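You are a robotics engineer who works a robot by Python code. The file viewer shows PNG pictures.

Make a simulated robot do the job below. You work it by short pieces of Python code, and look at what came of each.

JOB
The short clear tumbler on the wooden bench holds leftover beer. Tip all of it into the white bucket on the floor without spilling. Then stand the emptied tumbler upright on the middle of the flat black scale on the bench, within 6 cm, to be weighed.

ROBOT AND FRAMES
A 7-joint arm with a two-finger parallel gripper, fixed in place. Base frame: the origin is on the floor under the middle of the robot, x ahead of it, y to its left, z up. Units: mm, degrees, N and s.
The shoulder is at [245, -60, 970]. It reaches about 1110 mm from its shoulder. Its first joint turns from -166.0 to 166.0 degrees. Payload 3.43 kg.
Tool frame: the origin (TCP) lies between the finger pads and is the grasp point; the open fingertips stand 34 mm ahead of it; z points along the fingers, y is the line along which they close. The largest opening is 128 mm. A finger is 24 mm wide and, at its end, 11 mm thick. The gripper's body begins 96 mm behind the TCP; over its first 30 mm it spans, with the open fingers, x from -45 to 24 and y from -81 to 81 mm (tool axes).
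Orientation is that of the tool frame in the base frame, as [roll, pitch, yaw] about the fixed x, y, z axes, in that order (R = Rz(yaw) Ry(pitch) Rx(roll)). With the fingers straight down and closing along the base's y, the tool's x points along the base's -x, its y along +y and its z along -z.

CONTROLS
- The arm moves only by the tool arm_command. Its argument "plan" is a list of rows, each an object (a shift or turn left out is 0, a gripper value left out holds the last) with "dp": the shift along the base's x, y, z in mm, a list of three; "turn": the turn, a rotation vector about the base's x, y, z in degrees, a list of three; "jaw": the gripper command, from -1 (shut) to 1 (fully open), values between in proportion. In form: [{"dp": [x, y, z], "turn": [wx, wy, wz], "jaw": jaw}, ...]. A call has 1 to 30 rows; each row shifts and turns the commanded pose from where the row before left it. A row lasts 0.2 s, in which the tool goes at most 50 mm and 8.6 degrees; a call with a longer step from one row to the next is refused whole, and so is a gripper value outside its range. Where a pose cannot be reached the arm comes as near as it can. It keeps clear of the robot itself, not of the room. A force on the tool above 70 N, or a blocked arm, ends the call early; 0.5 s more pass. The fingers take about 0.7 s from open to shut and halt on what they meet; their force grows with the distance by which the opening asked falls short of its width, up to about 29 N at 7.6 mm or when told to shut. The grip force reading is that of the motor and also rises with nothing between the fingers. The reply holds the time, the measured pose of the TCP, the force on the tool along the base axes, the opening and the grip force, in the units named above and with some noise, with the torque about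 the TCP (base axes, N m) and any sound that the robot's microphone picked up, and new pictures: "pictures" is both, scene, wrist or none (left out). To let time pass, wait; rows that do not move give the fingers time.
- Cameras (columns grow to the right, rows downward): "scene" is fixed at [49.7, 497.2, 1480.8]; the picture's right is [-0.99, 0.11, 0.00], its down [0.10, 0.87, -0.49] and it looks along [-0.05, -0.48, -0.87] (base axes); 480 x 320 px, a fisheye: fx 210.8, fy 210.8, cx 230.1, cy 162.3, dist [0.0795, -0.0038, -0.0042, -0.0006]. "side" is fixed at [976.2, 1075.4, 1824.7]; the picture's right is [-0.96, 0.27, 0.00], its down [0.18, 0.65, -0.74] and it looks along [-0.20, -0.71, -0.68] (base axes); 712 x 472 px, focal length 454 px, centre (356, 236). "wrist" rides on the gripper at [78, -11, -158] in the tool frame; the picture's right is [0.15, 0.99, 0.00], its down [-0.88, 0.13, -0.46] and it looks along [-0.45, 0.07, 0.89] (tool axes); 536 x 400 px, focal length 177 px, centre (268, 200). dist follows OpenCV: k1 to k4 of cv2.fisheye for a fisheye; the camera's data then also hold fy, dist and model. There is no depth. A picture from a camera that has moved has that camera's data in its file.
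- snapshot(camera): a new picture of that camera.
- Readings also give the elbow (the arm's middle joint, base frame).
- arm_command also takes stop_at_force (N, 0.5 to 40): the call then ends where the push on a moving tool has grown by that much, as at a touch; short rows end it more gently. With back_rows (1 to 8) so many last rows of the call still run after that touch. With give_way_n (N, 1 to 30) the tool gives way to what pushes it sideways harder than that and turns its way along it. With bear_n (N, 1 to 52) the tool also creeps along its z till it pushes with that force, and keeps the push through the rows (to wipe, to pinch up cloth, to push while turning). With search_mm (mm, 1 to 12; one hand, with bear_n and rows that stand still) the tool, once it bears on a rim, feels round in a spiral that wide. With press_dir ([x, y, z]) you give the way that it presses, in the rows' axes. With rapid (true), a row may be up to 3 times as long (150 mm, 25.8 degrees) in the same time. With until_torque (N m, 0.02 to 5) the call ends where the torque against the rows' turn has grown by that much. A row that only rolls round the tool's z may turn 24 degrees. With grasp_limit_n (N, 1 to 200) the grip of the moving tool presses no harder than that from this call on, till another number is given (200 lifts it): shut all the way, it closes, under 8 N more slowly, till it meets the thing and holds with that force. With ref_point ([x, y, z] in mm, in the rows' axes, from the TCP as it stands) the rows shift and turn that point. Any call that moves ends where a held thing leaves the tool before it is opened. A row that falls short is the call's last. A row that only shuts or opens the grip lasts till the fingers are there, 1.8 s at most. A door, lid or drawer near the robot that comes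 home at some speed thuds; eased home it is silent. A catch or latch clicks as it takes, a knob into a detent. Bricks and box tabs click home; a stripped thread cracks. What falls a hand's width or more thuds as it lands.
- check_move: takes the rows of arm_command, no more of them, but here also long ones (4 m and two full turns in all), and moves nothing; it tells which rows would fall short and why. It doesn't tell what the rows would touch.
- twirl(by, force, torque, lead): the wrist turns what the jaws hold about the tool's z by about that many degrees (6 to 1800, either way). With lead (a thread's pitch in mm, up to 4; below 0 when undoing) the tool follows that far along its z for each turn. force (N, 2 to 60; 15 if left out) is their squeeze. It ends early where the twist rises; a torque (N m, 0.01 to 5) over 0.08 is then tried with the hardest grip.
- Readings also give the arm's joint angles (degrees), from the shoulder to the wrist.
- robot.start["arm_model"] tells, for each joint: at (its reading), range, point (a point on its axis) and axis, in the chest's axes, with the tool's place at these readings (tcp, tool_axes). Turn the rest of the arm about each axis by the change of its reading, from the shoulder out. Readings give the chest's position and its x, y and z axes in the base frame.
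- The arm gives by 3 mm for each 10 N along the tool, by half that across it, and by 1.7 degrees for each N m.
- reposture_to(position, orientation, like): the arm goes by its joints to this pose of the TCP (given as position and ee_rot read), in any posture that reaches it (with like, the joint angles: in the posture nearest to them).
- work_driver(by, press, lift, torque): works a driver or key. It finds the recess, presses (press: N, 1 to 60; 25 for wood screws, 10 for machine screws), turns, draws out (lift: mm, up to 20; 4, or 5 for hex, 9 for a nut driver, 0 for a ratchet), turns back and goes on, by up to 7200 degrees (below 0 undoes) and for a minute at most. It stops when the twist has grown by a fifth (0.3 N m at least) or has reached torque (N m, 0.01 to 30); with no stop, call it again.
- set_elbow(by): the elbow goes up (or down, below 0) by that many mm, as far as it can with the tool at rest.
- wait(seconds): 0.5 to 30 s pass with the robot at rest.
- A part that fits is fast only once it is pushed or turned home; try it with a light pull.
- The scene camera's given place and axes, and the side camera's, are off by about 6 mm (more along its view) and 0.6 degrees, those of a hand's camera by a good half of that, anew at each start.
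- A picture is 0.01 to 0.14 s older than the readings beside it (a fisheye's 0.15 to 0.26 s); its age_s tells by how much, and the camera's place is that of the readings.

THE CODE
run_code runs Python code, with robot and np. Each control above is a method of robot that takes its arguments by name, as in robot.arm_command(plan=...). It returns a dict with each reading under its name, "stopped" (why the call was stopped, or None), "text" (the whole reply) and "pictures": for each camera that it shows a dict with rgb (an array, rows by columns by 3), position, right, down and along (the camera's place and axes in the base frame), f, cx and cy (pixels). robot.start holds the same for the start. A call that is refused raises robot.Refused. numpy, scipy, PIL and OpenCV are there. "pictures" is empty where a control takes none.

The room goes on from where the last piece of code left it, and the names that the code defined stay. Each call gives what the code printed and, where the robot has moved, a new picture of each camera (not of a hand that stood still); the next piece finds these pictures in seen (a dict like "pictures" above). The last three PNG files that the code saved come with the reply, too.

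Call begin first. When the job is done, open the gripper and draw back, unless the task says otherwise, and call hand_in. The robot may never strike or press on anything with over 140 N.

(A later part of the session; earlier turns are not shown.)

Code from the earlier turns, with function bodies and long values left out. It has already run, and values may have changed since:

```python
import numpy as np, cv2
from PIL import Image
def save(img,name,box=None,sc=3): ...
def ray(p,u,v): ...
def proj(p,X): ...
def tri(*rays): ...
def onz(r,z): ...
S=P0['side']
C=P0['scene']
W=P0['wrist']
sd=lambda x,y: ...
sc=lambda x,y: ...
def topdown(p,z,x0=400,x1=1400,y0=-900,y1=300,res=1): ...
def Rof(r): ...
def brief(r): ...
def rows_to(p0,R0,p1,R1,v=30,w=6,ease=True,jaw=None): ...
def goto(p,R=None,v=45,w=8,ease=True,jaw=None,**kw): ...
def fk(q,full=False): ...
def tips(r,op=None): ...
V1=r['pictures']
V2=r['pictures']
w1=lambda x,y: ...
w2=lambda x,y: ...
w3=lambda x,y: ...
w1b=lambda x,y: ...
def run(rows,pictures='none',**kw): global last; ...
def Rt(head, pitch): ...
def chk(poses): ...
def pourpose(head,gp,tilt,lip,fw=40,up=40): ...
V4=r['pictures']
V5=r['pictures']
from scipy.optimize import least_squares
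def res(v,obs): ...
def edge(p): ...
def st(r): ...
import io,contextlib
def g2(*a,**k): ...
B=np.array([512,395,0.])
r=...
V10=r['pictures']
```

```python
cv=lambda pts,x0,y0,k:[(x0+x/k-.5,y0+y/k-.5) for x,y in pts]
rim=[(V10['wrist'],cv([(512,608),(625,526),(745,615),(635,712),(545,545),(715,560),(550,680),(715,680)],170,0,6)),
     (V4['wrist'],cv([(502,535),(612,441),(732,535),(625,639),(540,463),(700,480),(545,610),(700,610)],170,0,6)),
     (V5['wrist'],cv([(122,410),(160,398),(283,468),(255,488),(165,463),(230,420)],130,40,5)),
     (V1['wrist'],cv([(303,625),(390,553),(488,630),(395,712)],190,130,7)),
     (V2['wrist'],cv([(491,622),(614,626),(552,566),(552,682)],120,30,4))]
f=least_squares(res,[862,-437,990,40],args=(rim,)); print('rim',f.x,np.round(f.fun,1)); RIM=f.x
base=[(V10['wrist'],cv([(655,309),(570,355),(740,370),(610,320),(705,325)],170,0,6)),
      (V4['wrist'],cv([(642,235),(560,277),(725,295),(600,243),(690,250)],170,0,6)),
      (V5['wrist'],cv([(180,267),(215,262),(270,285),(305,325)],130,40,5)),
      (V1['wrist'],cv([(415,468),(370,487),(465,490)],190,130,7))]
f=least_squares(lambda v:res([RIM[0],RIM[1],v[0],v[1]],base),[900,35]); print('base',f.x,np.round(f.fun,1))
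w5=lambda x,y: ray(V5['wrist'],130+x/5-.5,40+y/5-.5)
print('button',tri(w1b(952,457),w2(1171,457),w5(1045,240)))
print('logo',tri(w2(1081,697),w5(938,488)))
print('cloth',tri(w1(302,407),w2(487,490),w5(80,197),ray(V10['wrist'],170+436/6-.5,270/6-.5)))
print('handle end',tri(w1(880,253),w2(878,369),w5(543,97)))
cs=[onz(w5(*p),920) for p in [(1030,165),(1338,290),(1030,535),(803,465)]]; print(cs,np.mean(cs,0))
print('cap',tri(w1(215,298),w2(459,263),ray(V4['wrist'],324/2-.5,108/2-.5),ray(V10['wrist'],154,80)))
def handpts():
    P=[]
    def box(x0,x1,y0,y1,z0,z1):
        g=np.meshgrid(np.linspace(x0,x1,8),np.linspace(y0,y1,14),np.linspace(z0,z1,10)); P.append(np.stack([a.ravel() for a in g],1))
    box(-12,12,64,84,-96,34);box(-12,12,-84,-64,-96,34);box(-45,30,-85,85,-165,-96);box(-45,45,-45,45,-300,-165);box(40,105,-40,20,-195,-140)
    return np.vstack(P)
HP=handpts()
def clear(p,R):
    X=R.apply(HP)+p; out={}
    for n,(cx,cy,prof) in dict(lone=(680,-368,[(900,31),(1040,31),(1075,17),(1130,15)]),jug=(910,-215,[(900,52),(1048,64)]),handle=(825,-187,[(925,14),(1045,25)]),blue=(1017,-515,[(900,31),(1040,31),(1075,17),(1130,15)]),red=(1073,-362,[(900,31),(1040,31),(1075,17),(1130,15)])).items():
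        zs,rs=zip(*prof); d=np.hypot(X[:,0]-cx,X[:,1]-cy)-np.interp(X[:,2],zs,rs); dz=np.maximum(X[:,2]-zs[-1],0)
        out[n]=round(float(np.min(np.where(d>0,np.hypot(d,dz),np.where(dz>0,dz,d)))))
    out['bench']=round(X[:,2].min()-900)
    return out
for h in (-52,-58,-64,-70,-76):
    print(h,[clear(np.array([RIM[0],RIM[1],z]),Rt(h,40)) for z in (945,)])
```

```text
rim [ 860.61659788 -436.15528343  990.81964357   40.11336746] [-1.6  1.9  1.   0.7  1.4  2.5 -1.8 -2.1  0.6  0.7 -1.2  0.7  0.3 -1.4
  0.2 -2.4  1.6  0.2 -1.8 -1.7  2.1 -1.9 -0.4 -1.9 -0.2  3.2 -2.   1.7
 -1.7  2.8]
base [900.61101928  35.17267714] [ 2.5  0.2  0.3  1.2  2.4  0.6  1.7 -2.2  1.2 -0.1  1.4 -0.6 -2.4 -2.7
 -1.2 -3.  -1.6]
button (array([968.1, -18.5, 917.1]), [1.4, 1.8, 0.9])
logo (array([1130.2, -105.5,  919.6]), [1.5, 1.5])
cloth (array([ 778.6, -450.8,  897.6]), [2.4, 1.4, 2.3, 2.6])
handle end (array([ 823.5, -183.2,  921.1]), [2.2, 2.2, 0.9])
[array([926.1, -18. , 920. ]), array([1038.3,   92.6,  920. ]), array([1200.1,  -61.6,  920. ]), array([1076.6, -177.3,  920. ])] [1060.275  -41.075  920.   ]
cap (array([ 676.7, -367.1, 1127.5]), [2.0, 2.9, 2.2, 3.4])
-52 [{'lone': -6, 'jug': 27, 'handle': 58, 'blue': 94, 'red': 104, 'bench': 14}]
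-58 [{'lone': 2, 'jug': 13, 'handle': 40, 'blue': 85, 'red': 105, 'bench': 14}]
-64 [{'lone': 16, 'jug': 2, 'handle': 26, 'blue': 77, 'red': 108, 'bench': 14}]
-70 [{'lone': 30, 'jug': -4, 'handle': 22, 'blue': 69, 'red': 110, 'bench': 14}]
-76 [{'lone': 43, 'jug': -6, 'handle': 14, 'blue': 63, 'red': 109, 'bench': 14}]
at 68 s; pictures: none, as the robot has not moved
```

```python
R0=Rof(robot.start); p0=np.array(robot.start['position'])
def tool_ray(r): o,d=r; return R0.inv().apply(o-p0),R0.inv().apply(d)
for n,u in dict(blackL=(60,270),blackL2=(66,283),greenL=(68,285),greenL2=(0,340),blackR=(445,316),greenR=(447,319),greenR2=(517,399)).items():
    o,d=tool_ray(ray(W,*u)); print(n,[(o+d*(x-o[0])/d[0]).round(0).tolist() for x in (20,24,28)])
def draw(p,X,name,box,k,col=(255,255,0)):
    im=np.array(Image.fromarray(p['rgb'].astype(np.uint8)).crop(box).resize(((box[2]-box[0])*k,(box[3]-box[1])*k),Image.BICUBIC))
    for u in proj(p,X): cv2.circle(im,(int((u[0]+.5-box[0])*k),int((u[1]+.5-box[1])*k)),3,col,-1)
    Image.fromarray(im).save(name)
cor=np.array([[x,y,z] for x in(-45,24) for y in (-81,81) for z in (-96,-126,-156)]+[[78,-11,-158]]+[[x,y,34] for x in (-12,12) for y in (-64,64)])
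draw(C,R0.apply(cor)+p0,'a.png',(0,0,110,120),8)
draw(S,R0.apply(cor)+p0,'b.png',(405,20,505,160),7)
for gp in (40,45,50):
  for h in (-62,-60,15,25,35):
    print(gp,h,clear(np.array([RIM[0],RIM[1],950]),Rt(h,gp)))
for h in (20,30,40):
    print(h,chk([([800,-420,1260],Rt(-20,40)),([860,-436,1230],Rt(h,40)),([860,-436,948],Rt(h,40))]))
```

```text
blackL [[20.0, -72.0, -117.0], [24.0, -68.0, -120.0], [28.0, -63.0, -122.0]]
blackL2 [[20.0, -66.0, -121.0], [24.0, -62.0, -124.0], [28.0, -58.0, -126.0]]
greenL [[20.0, -65.0, -122.0], [24.0, -61.0, -124.0], [28.0, -57.0, -127.0]]
greenL2 [[20.0, -66.0, -136.0], [24.0, -62.0, -138.0], [28.0, -58.0, -140.0]]
blackR [[20.0, 65.0, -120.0], [24.0, 59.0, -123.0], [28.0, 54.0, -125.0]]
greenR [[20.0, 64.0, -121.0], [24.0, 59.0, -124.0], [28.0, 54.0, -126.0]]
greenR2 [[20.0, 65.0, -141.0], [24.0, 60.0, -142.0], [28.0, 54.0, -143.0]]
40 -62 {'lone': 11, 'jug': 5, 'handle': 33, 'blue': 80, 'red': 107, 'bench': 19}
40 -60 {'lone': 7, 'jug': 9, 'handle': 37, 'blue': 82, 'red': 106, 'bench': 19}
40 15 {'lone': -1, 'jug': 82, 'handle': 150, 'blue': 71, 'red': 165, 'bench': 19}
40 25 {'lone': 22, 'jug': 87, 'handle': 147, 'blue': 61, 'red': 164, 'bench': 19}
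40 35 {'lone': 43, 'jug': 95, 'handle': 147, 'blue': 55, 'red': 152, 'bench': 19}
45 -62 {'lone': 13, 'jug': 7, 'handle': 48, 'blue': 81, 'red': 107, 'bench': 17}
45 -60 {'lone': 10, 'jug': 10, 'handle': 51, 'blue': 84, 'red': 106, 'bench': 17}
45 15 {'lone': 5, 'jug': 83, 'handle': 150, 'blue': 72, 'red': 167, 'bench': 17}
45 25 {'lone': 22, 'jug': 88, 'handle': 147, 'blue': 62, 'red': 165, 'bench': 17}
45 35 {'lone': 43, 'jug': 97, 'handle': 147, 'blue': 55, 'red': 153, 'bench': 17}
50 -62 {'lone': 21, 'jug': 15, 'handle': 49, 'blue': 82, 'red': 107, 'bench': 16}
50 -60 {'lone': 18, 'jug': 17, 'handle': 55, 'blue': 85, 'red': 106, 'bench': 16}
50 15 {'lone': 15, 'jug': 84, 'handle': 150, 'blue': 74, 'red': 168, 'bench': 16}
50 25 {'lone': 26, 'jug': 89, 'handle': 148, 'blue': 63, 'red': 166, 'bench': 16}
50 35 {'lone': 43, 'jug': 98, 'handle': 148, 'blue': 56, 'red': 154, 'bench': 16}
20 every row is in reach
30 every row is in reach
40 every row is in reach
at 68 s; pictures: scene, wrist, side, a.png, b.png
```

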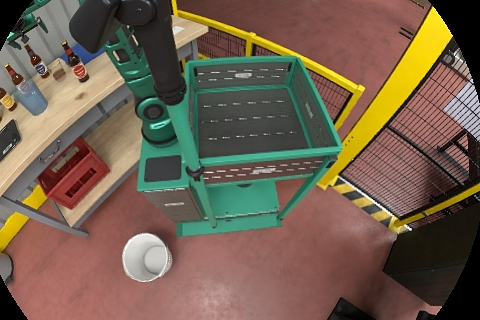

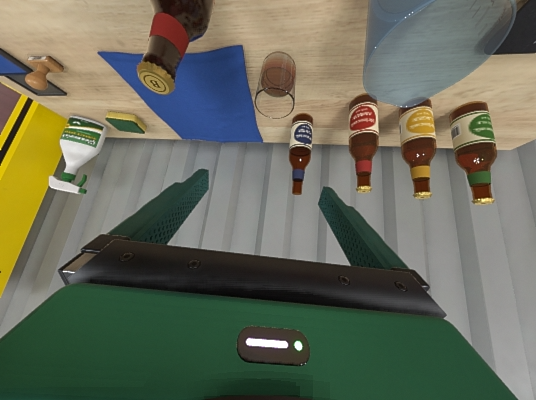

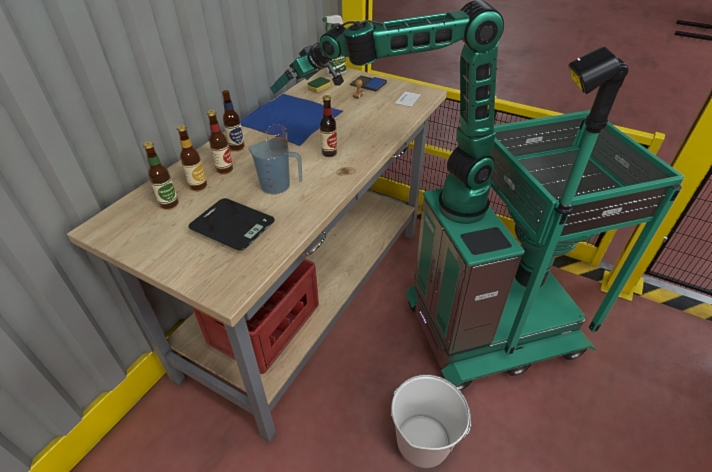

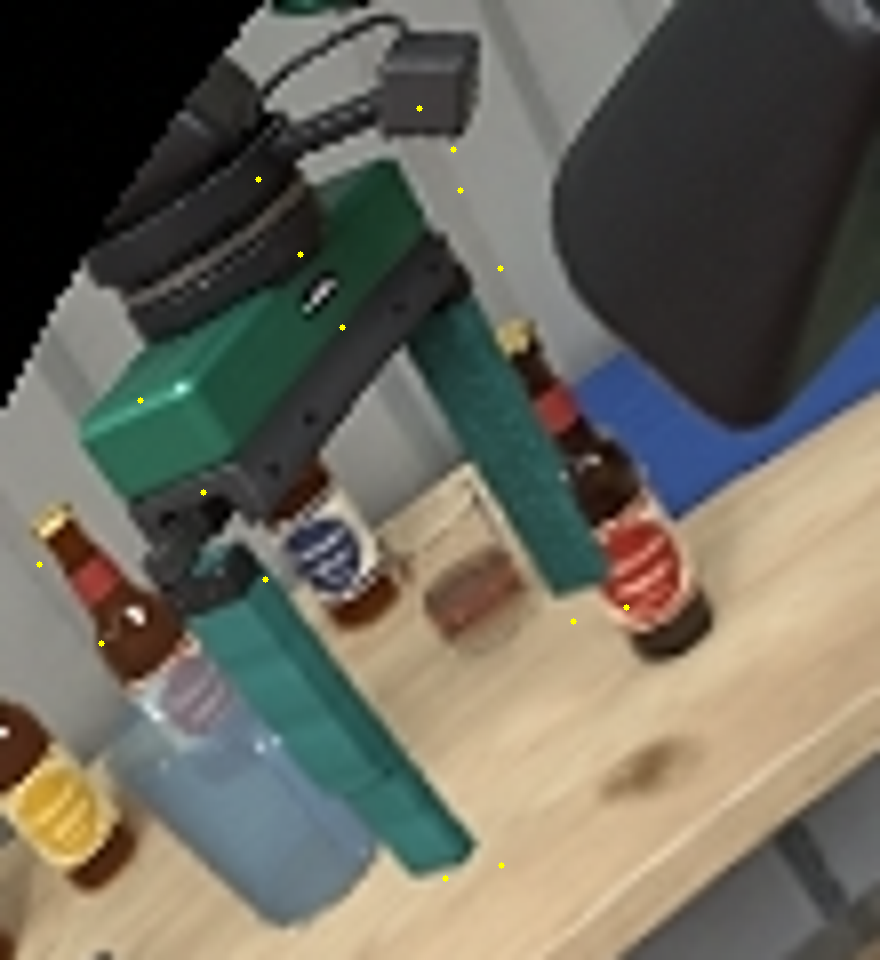

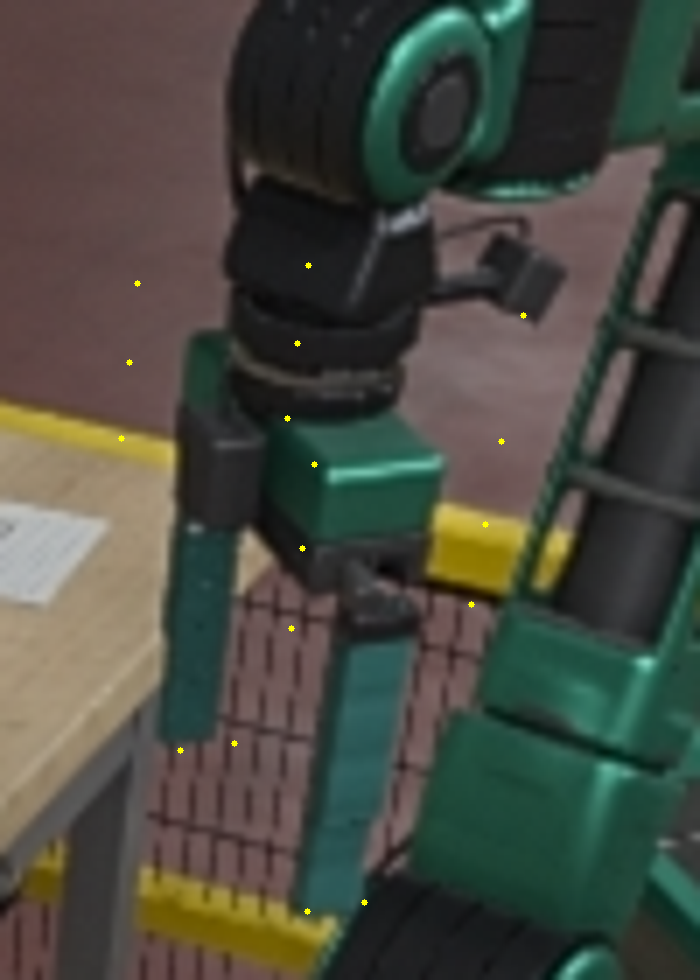

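```python
def handpts():
    P=[]
    def box(x0,x1,y0,y1,z0,z1):
        g=np.meshgrid(np.linspace(x0,x1,8),np.linspace(y0,y1,14),np.linspace(z0,z1,10)); P.append(np.stack([a.ravel() for a in g],1))
    box(-14,14,64,82,-115,34);box(-14,14,-82,-64,-115,34);box(-45,25,-66,66,-155,-96);box(-45,45,-45,45,-300,-155);box(40,100,-35,15,-195,-150)
    return np.vstack(P)
HP=handpts()
T=np.array([RIM[0],RIM[1],948.]); HG=-60; RG=Rt(HG,40); zt=RG.apply([0,0,1])
for d in (250,200,150,100,50,0): print(d,clear(T-zt*min(d,60)+[0,0,max(d-60,0)],RG))
def armclear(r):
    P,M,pts,ax=fk(r['joint angles'],True); pts=pts+(np.array(r['position'])-P)*np.array([0,0,0,0,.7,1,1])[:,None]
    seg=np.vstack([np.linspace(pts[i],pts[i+1],20) for i in (3,4,5)])
    print('  arm axis to lone bottle top',np.linalg.norm(seg-[678,-367,1125],axis=1).min().round(),'j5',pts[4].round(),'j6',pts[5].round())
r=g2(T-zt*60+[0,0,160],RG,v=25); armclear(r)
r=g2(T-zt*60+[0,0,70],RG,v=15,pictures='both'); armclear(r); V11=r['pictures']
circ=lambda c,z,rad:np.array([[c[0]+rad*np.cos(a),c[1]+rad*np.sin(a),z] for a in np.linspace(0,2*np.pi,24,endpoint=False)])
draw(V11['wrist'],np.vstack([circ(T,991,40),circ(T,900,35)]),'a.png',(120,0,420,260),4)
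```

```text
250 {'lone': 87, 'jug': 132, 'handle': 161, 'blue': 147, 'red': 138, 'bench': 244}
200 {'lone': 53, 'jug': 97, 'handle': 115, 'blue': 142, 'red': 133, 'bench': 194}
150 {'lone': 28, 'jug': 62, 'handle': 75, 'blue': 137, 'red': 127, 'bench': 144}
100 {'lone': 24, 'jug': 31, 'handle': 54, 'blue': 127, 'red': 118, 'bench': 94}
50 {'lone': 13, 'jug': 14, 'handle': 36, 'blue': 119, 'red': 115, 'bench': 48}
0 {'lone': 27, 'jug': 31, 'handle': 36, 'blue': 81, 'red': 108, 'bench': 15}
  pos [837.0, -396.1, 1146.8] q [-8.7, 11.6, -27.5, 99.3, 29.8, 26.6, 19.4] elbow [373.4, -58.3, 1409.1] edge 257 F [0.5, 0.0, 0.3]
  arm axis to lone bottle top 187.0 j5 [ 681. -165. 1332.] j6 [ 739. -230. 1307.]
  pos [837.4, -395.6, 1058.7] q [-6.6, 15.7, -26.0, 107.9, 26.3, 16.2, 26.9] elbow [404.9, -61.6, 1400.5] edge 232 F [0.0, -0.5, 0.0]
  arm axis to lone bottle top 137.0 j5 [ 687. -167. 1259.] j6 [ 739. -229. 1219.]
at 72 s; pictures: scene, wrist, side, a.png
```

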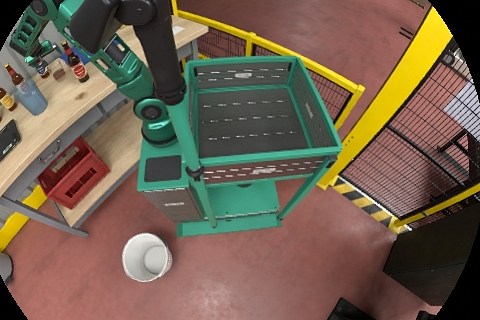

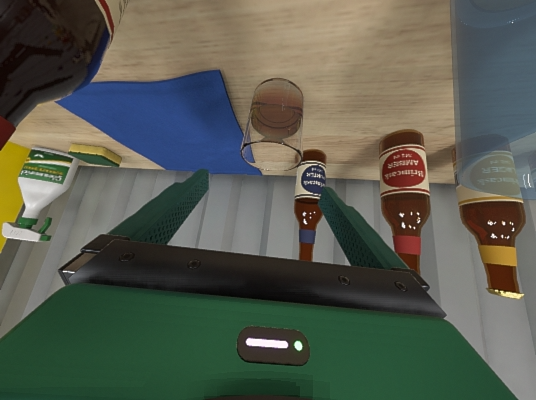

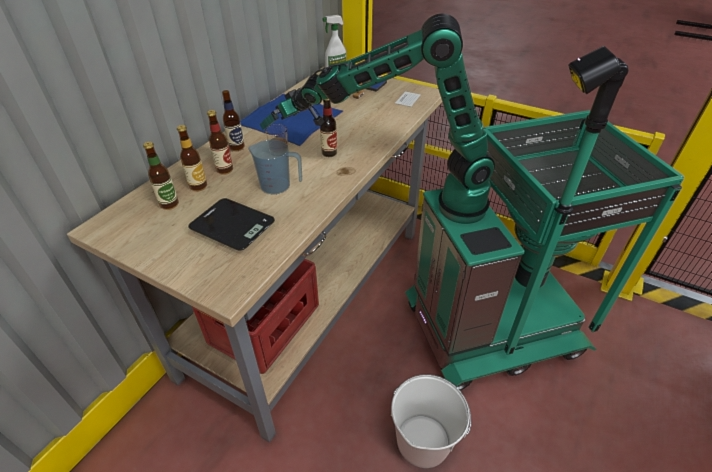

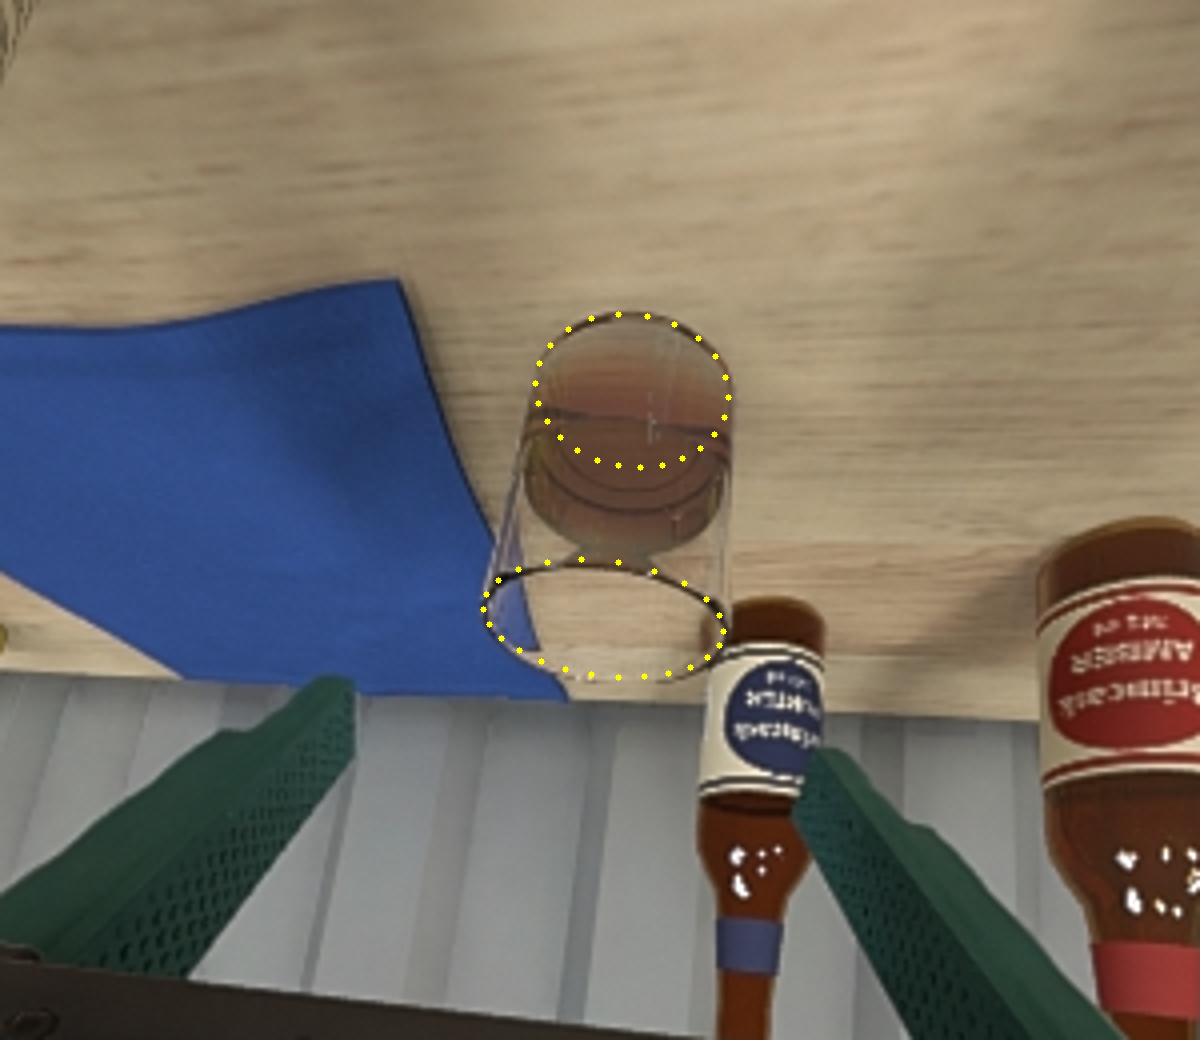

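```python
r=g2(T+[0,0,85],RG,v=10); armclear(r)
r=g2(T+[0,0,35],RG,v=5,ease=False,stop_at_force=4); armclear(r)
r=g2(T,RG,v=5,ease=False,stop_at_force=4,pictures='both'); armclear(r); V12=r['pictures']; print(r['ee_rot'])
draw(V12['wrist'],np.vstack([circ(T,991,40),circ(T,900,35)]),'a.png',(120,80,420,300),4)
save(robot.snapshot(camera='side')['pictures']['side']['rgb'],'b.png',(220,70,400,210),6)
```

```text
pos [860.0, -436.0, 1031.0] q [-1.7, 21.4, -26.5, 104.2, 21.1, 14.0, 27.9] elbow [446.9, -71.6, 1382.8] edge 195 F [-0.5, 0.5, -0.6]
  arm axis to lone bottle top 125.0 j5 [ 711. -207. 1233.] j6 [ 762. -269. 1190.]
  pos [861.9, -434.4, 982.6] q [-0.6, 24.5, -25.6, 107.2, 19.8, 8.6, 30.6] elbow [467.8, -71.5, 1366.0] edge 180 F [-0.4, 1.1, 0.3]
  arm axis to lone bottle top 124.0 j5 [ 716. -209. 1192.] j6 [ 763. -268. 1142.]
  pos [860.9, -437.6, 949.7] q [0.1, 27.2, -25.1, 109.1, 19.5, 4.5, 32.6] elbow [485.7, -78.3, 1356.8] edge 162 F [0.5, 0.3, -0.1]
  arm axis to lone bottle top 128.0 j5 [ 719. -211. 1162.] j6 [ 762. -270. 1108.]
[-179.5, 50.4, 120.4]
at 79 s; pictures: scene, wrist, side, a.png, b.png
```

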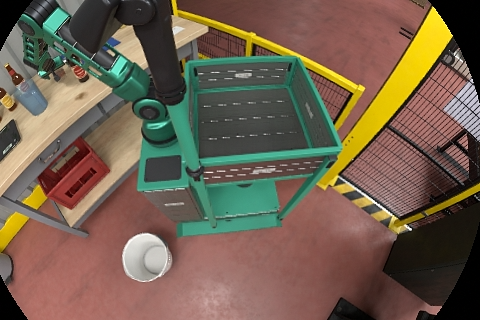

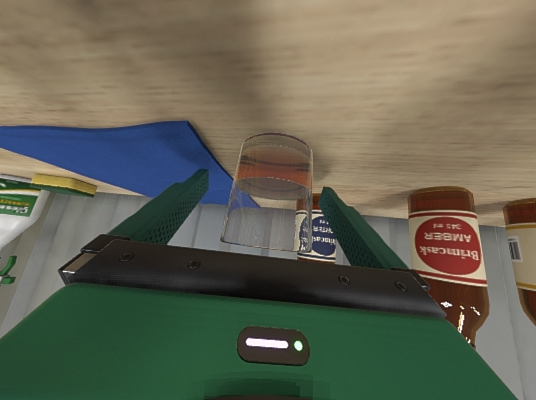

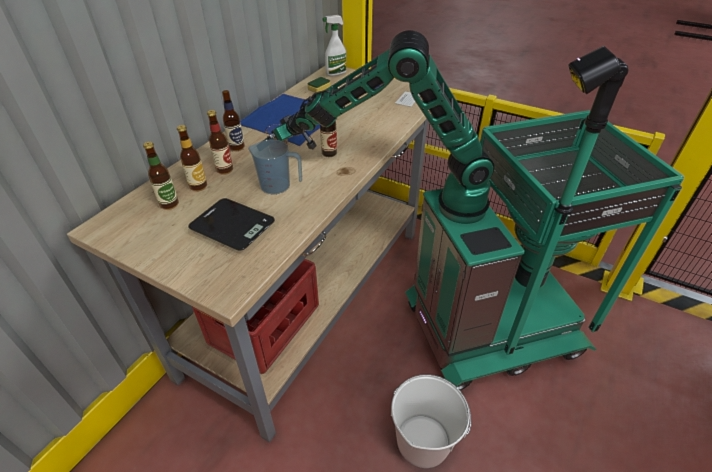

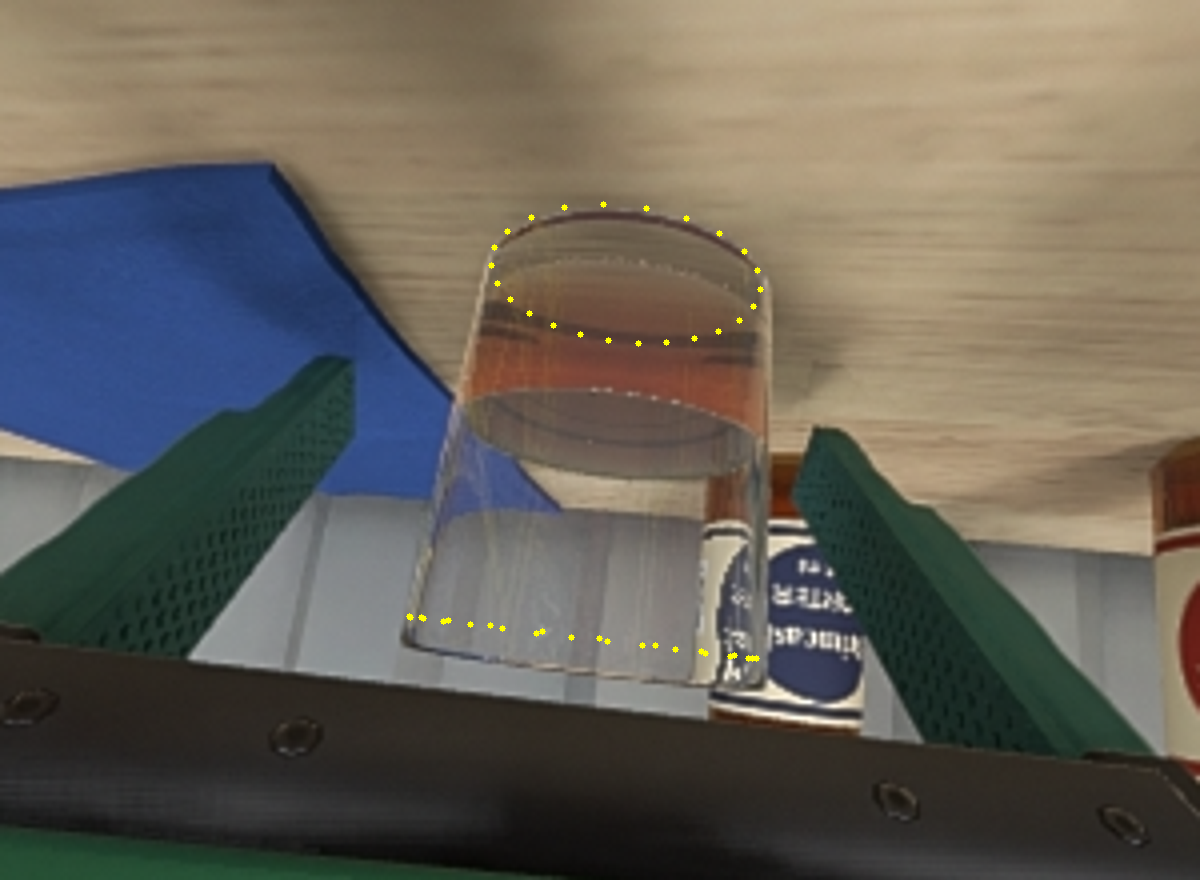

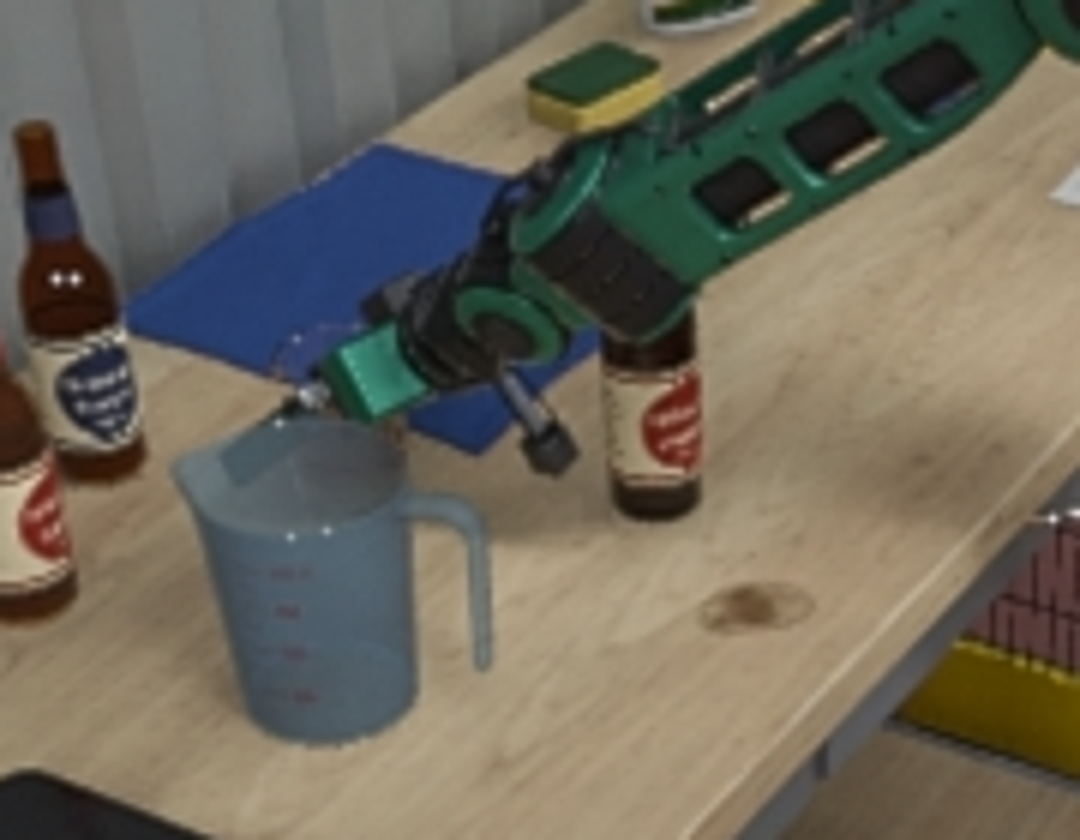

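```python
r=robot.wait(seconds=1.5); F0=np.array(r['ft_force']); print(F0,r['wrist_torque'])
r=run([dict(jaw=j) for j in (0.85,0.7,0.55,0.45,0.4,0.4,0.4)]); brief(r)
r=run([dict(jaw=j) for j in (0.35,0.3,0.25,0.2,0.15,0.1,0.0,-0.2,-0.5,-1,-1,-1,-1,-1)],grasp_limit_n=24,pictures='both'); brief(r); V13=r['pictures']
Pg=np.array(r['position']); Rg=Rof(r)
save(V13['wrist']['rgb'],'a.png',(120,80,420,300),4)
```

```text
[-0.3 -0.2 -1.2] [0.0, 0.02, 0.0]
NOTE ['mean force: [0.03, 0.04, 0.1]', "joints allow a turn about the tool's z of: [140.0, -220.0]"]
{'stopped': None, 'clock': 83.4, 'position': [861.2, -437.9, 950.0], 'ee_rot': [-179.3, 50.3, 120.7], 'ft_force': [0.0, -0.3, 0.0], 'wrist_torque': [-0.02, 0.0, -0.02], 'opening': 90.1, 'grasp_force': 0.1, 'joint angles': [0.1, 27.3, -25.1, 108.9, 19.5, 4.9, 32.3], 'elbow': [485.7, -78.3, 1356.8]}
NOTE ['mean force: [0.6, -0.18, 0.9]', "joints allow a turn about the tool's z of: [140.0, -220.0]"]
{'stopped': None, 'clock': 86.7, 'position': [861.4, -437.1, 950.2], 'ee_rot': [-179.2, 50.3, 120.8], 'ft_force': [0.4, 0.3, 0.0], 'wrist_torque': [0.01, 0.14, 0.02], 'opening': 76.1, 'grasp_force': 22.7, 'joint angles': [0.0, 27.3, -25.1, 108.8, 19.6, 5.1, 32.3], 'elbow': [485.7, -78.3, 1356.8]}
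at 87 s; pictures: scene, wrist, side, a.png
```

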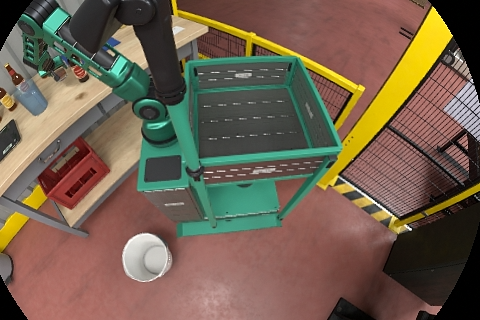

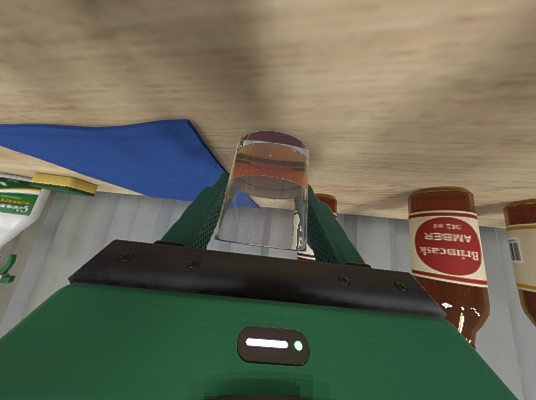

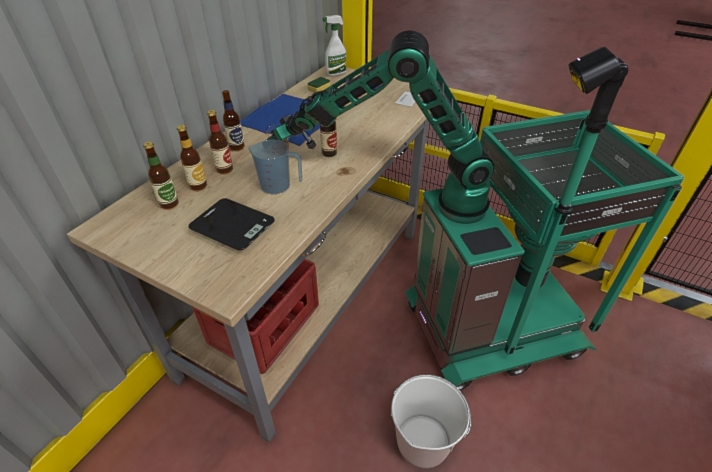

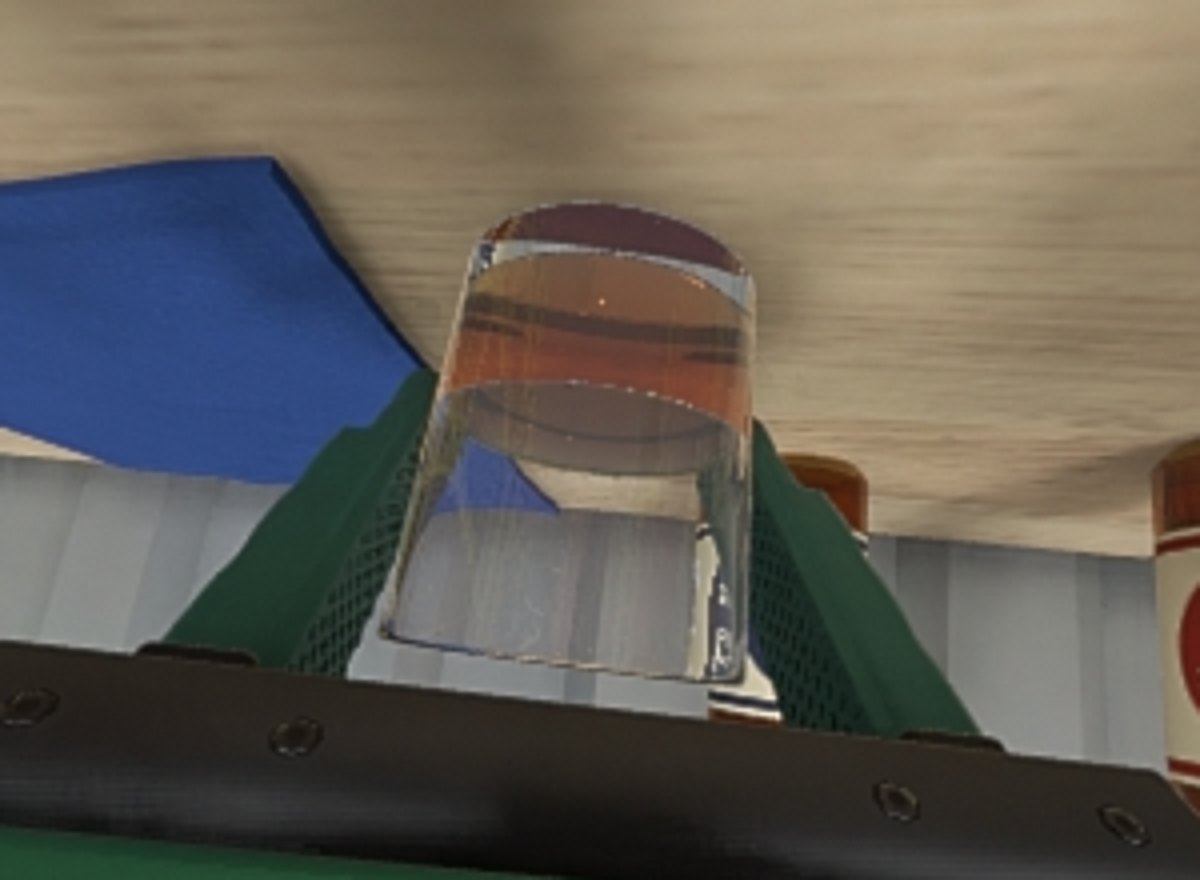

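```python
r=g2(Pg+[0,0,30],Rg,v=5)
r=robot.wait(seconds=2); last=r; print(r['text'])
Va=robot.snapshot(camera='wrist')['pictures']['wrist']
save(Va['rgb'],'a.png',(120,80,420,300),4)
```

```text
pos [861.2, -438.7, 979.8] q [-0.4, 24.9, -25.4, 107.4, 20.1, 8.0, 30.5] elbow [472.5, -77.4, 1369.3] edge 172 F [0.7, 0.1, -3.6]
clock: 91.0
position: [861.2, -438.7, 979.6]
ee_rot: [-179.4, 50.3, 120.5]
ft_force: [1.3, -0.6, -4.5]
mean force: [0.14, 0.03, -3.59]
wrist_torque: [-0.02, -0.01, -0.04]
opening: 76.1
grasp_force: 22.8
joint angles: [-0.4, 24.9, -25.4, 107.4, 20.1, 8.0, 30.5]
elbow: [472.1, -77.0, 1368.8]
chest position: [258.3, 0.4, 966.7]
chest axes: [[0.9999, 0.0, -0.0139], [0.0, 1.0, 0.0001], [0.0139, -0.0001, 0.9999]]
at 91 s; pictures: scene, wrist, side, a.png
```

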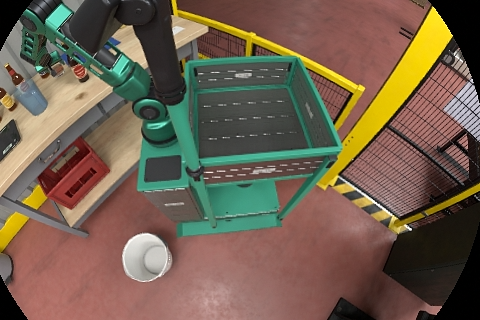

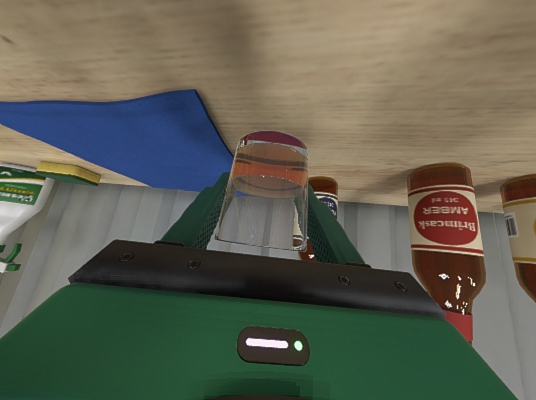

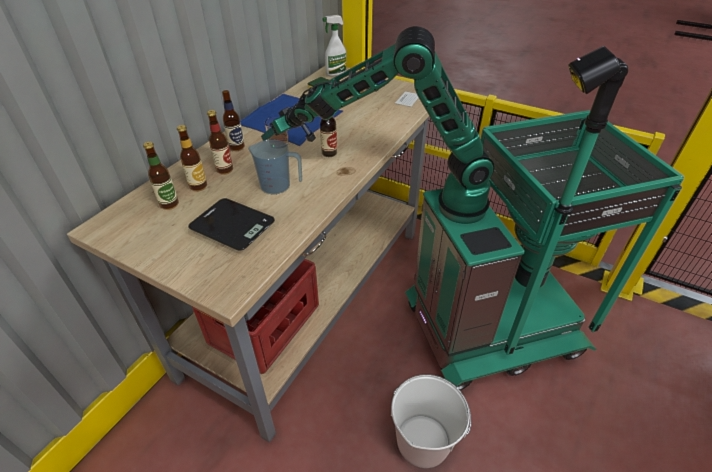

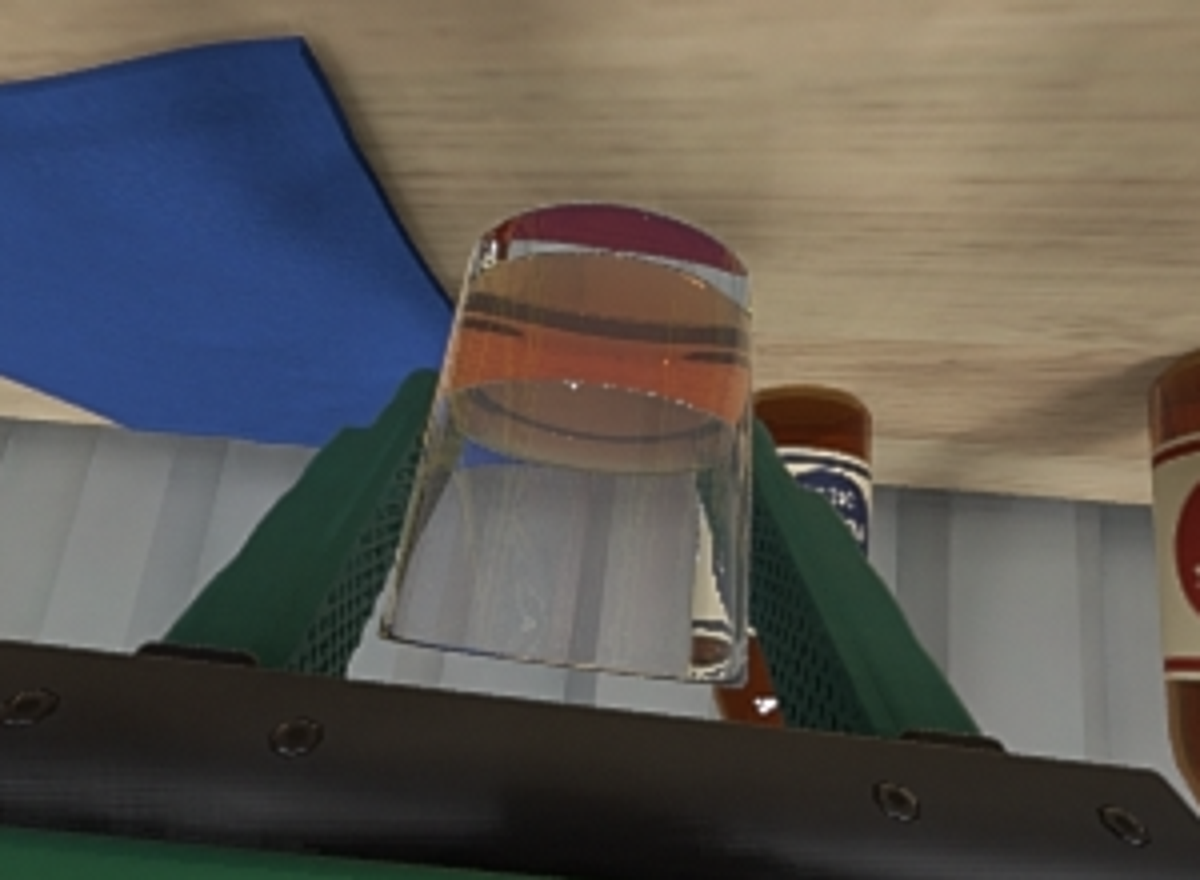

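```python
r=g2([860,-437,1230],Rt(-60,40),v=16,w=3)
way=[([790,-100,1230],-30),([720,200,1170],0),([640,380,950],10),([560,400,700],5)]
print(chk([(p,Rt(h,40)) for p,h in way]+[pourpose(0,40,t,B+[0,0,z],up=44) for t,z in [(0,480),(30,380),(50,320),(70,305),(90,305),(105,310),(120,315)]]))
for p,h in way:
    r=g2(p,Rt(h,40),v=20,w=3,pictures='both'); print('  grip',r['opening'],r['grasp_force'],r['ee_rot'])
save(r['pictures']['wrist']['rgb'],'a.png',(120,80,420,300),4)
```

```text
pos [858.2, -436.4, 1228.9] q [-3.7, 14.9, -28.9, 83.5, 27.0, 37.7, 12.9] elbow [399.5, -70.8, 1402.8] edge 230 F [-0.4, 0.1, -2.6]
every row is in reach
  pos [790.8, -100.2, 1231.3] q [-26.9, -8.0, -7.2, 108.0, 45.0, 31.7, 8.9] elbow [227.3, -72.9, 1425.3] edge 353 F [0.1, 0.0, -2.8]
  grip 76.1 22.9 [179.8, 50.1, 149.4]
  pos [720.1, 199.9, 1169.6] q [-44.4, -6.0, 8.1, 115.7, 42.3, 26.5, 18.1] elbow [235.9, -60.5, 1426.1] edge 356 F [-0.2, 0.2, -3.7]
  grip 76.1 22.7 [179.8, 49.9, -180.0]
  pos [639.8, 380.9, 950.1] q [-59.6, 18.3, 16.1, 124.0, 49.2, 5.6, 43.7] elbow [324.1, 104.5, 1390.3] edge 405 F [1.3, -0.6, -4.3]
  grip 76.1 22.4 [179.7, 49.9, -170.2]
  pos [559.9, 399.4, 699.8] q [-72.4, 50.8, 16.1, 124.5, 61.7, -7.0, 76.6] elbow [346.5, 303.9, 1228.4] edge 526 F [-0.7, 0.1, -3.5]
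  grip 76.1 22.7 [-179.7, 49.9, -174.4]
at 118 s; pictures: scene, wrist, side, a.png
```

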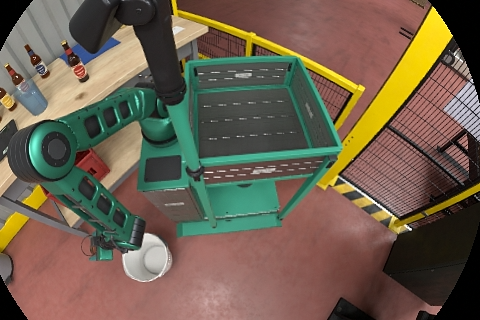

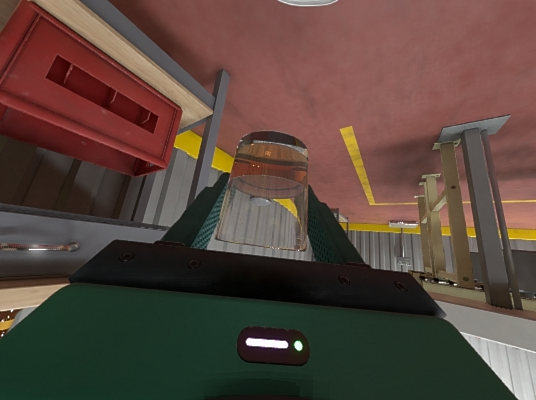

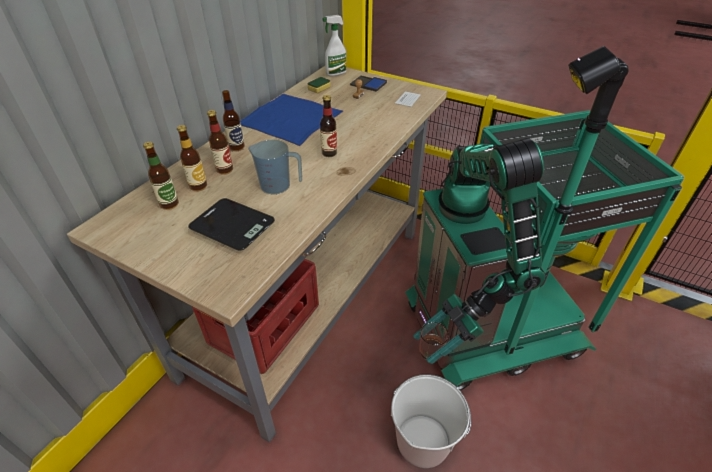

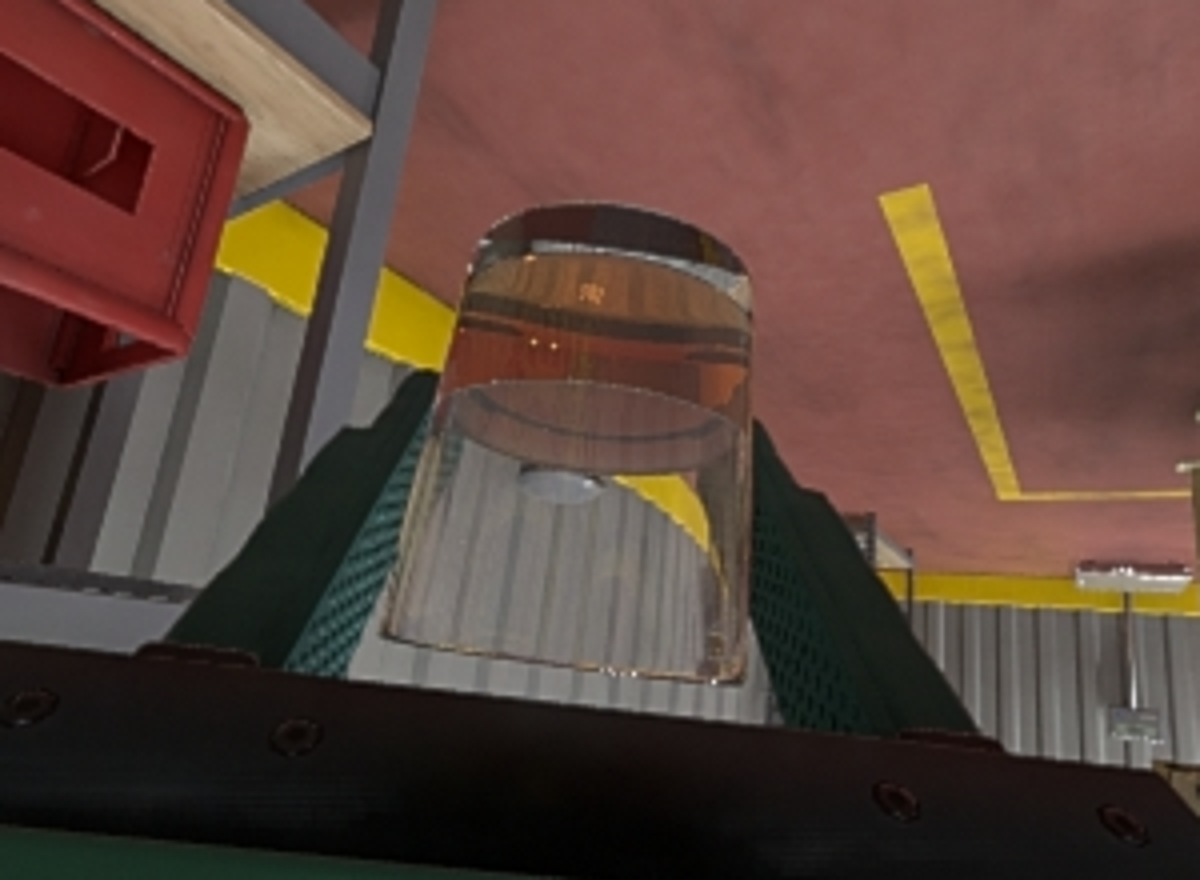

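```python
L=np.array([502,395,0.])
PP=lambda t,z: pourpose(0,40,t,L+[0,0,z],up=44)
for t,z in [(0,490),(25,400),(40,340)]:
    r=g2(*PP(t,z),v=16,w=2.5,pictures='both'); print('  grip',r['opening'],r['grasp_force'],r['ee_rot'])
r2=robot.wait(seconds=2); print([l for l in r2['text'].split('\n') if 'mean' in l])
draw(r['pictures']['wrist'],np.vstack([circ(B,257,141),[L+[0,0,0]],[L+[0,0,257]]]),'a.png',(100,0,440,300),3)
save(robot.snapshot(camera='side')['pictures']['side']['rgb'],'b.png',(360,320,520,472),6)
```

```text
pos [461.1, 395.3, 445.9] q [-84.3, 84.4, 15.4, 102.8, 66.5, -6.0, 93.6] elbow [279.6, 394.6, 974.6] edge 637 F [0.7, 0.7, -3.2]
  grip 76.1 22.8 [-179.7, 49.9, -179.8]
  pos [446.7, 395.5, 377.1] q [-69.6, 82.5, 18.4, 103.6, 43.9, -11.8, 78.1] elbow [392.2, 377.0, 991.8] edge 544 F [0.0, -0.7, -4.1]
  grip 76.1 22.7 [180.0, 25.2, 179.6]
  pos [444.1, 394.1, 331.4] q [-59.9, 84.8, 18.6, 99.9, 28.4, -9.3, 64.0] elbow [462.2, 341.1, 974.5] edge 468 F [0.0, 0.3, -3.5]
  grip 76.1 22.4 [179.8, 10.3, -179.8]
['mean force: [0.14, 0.29, -3.69]']
at 132 s; pictures: scene, wrist, side, a.png, b.png
```

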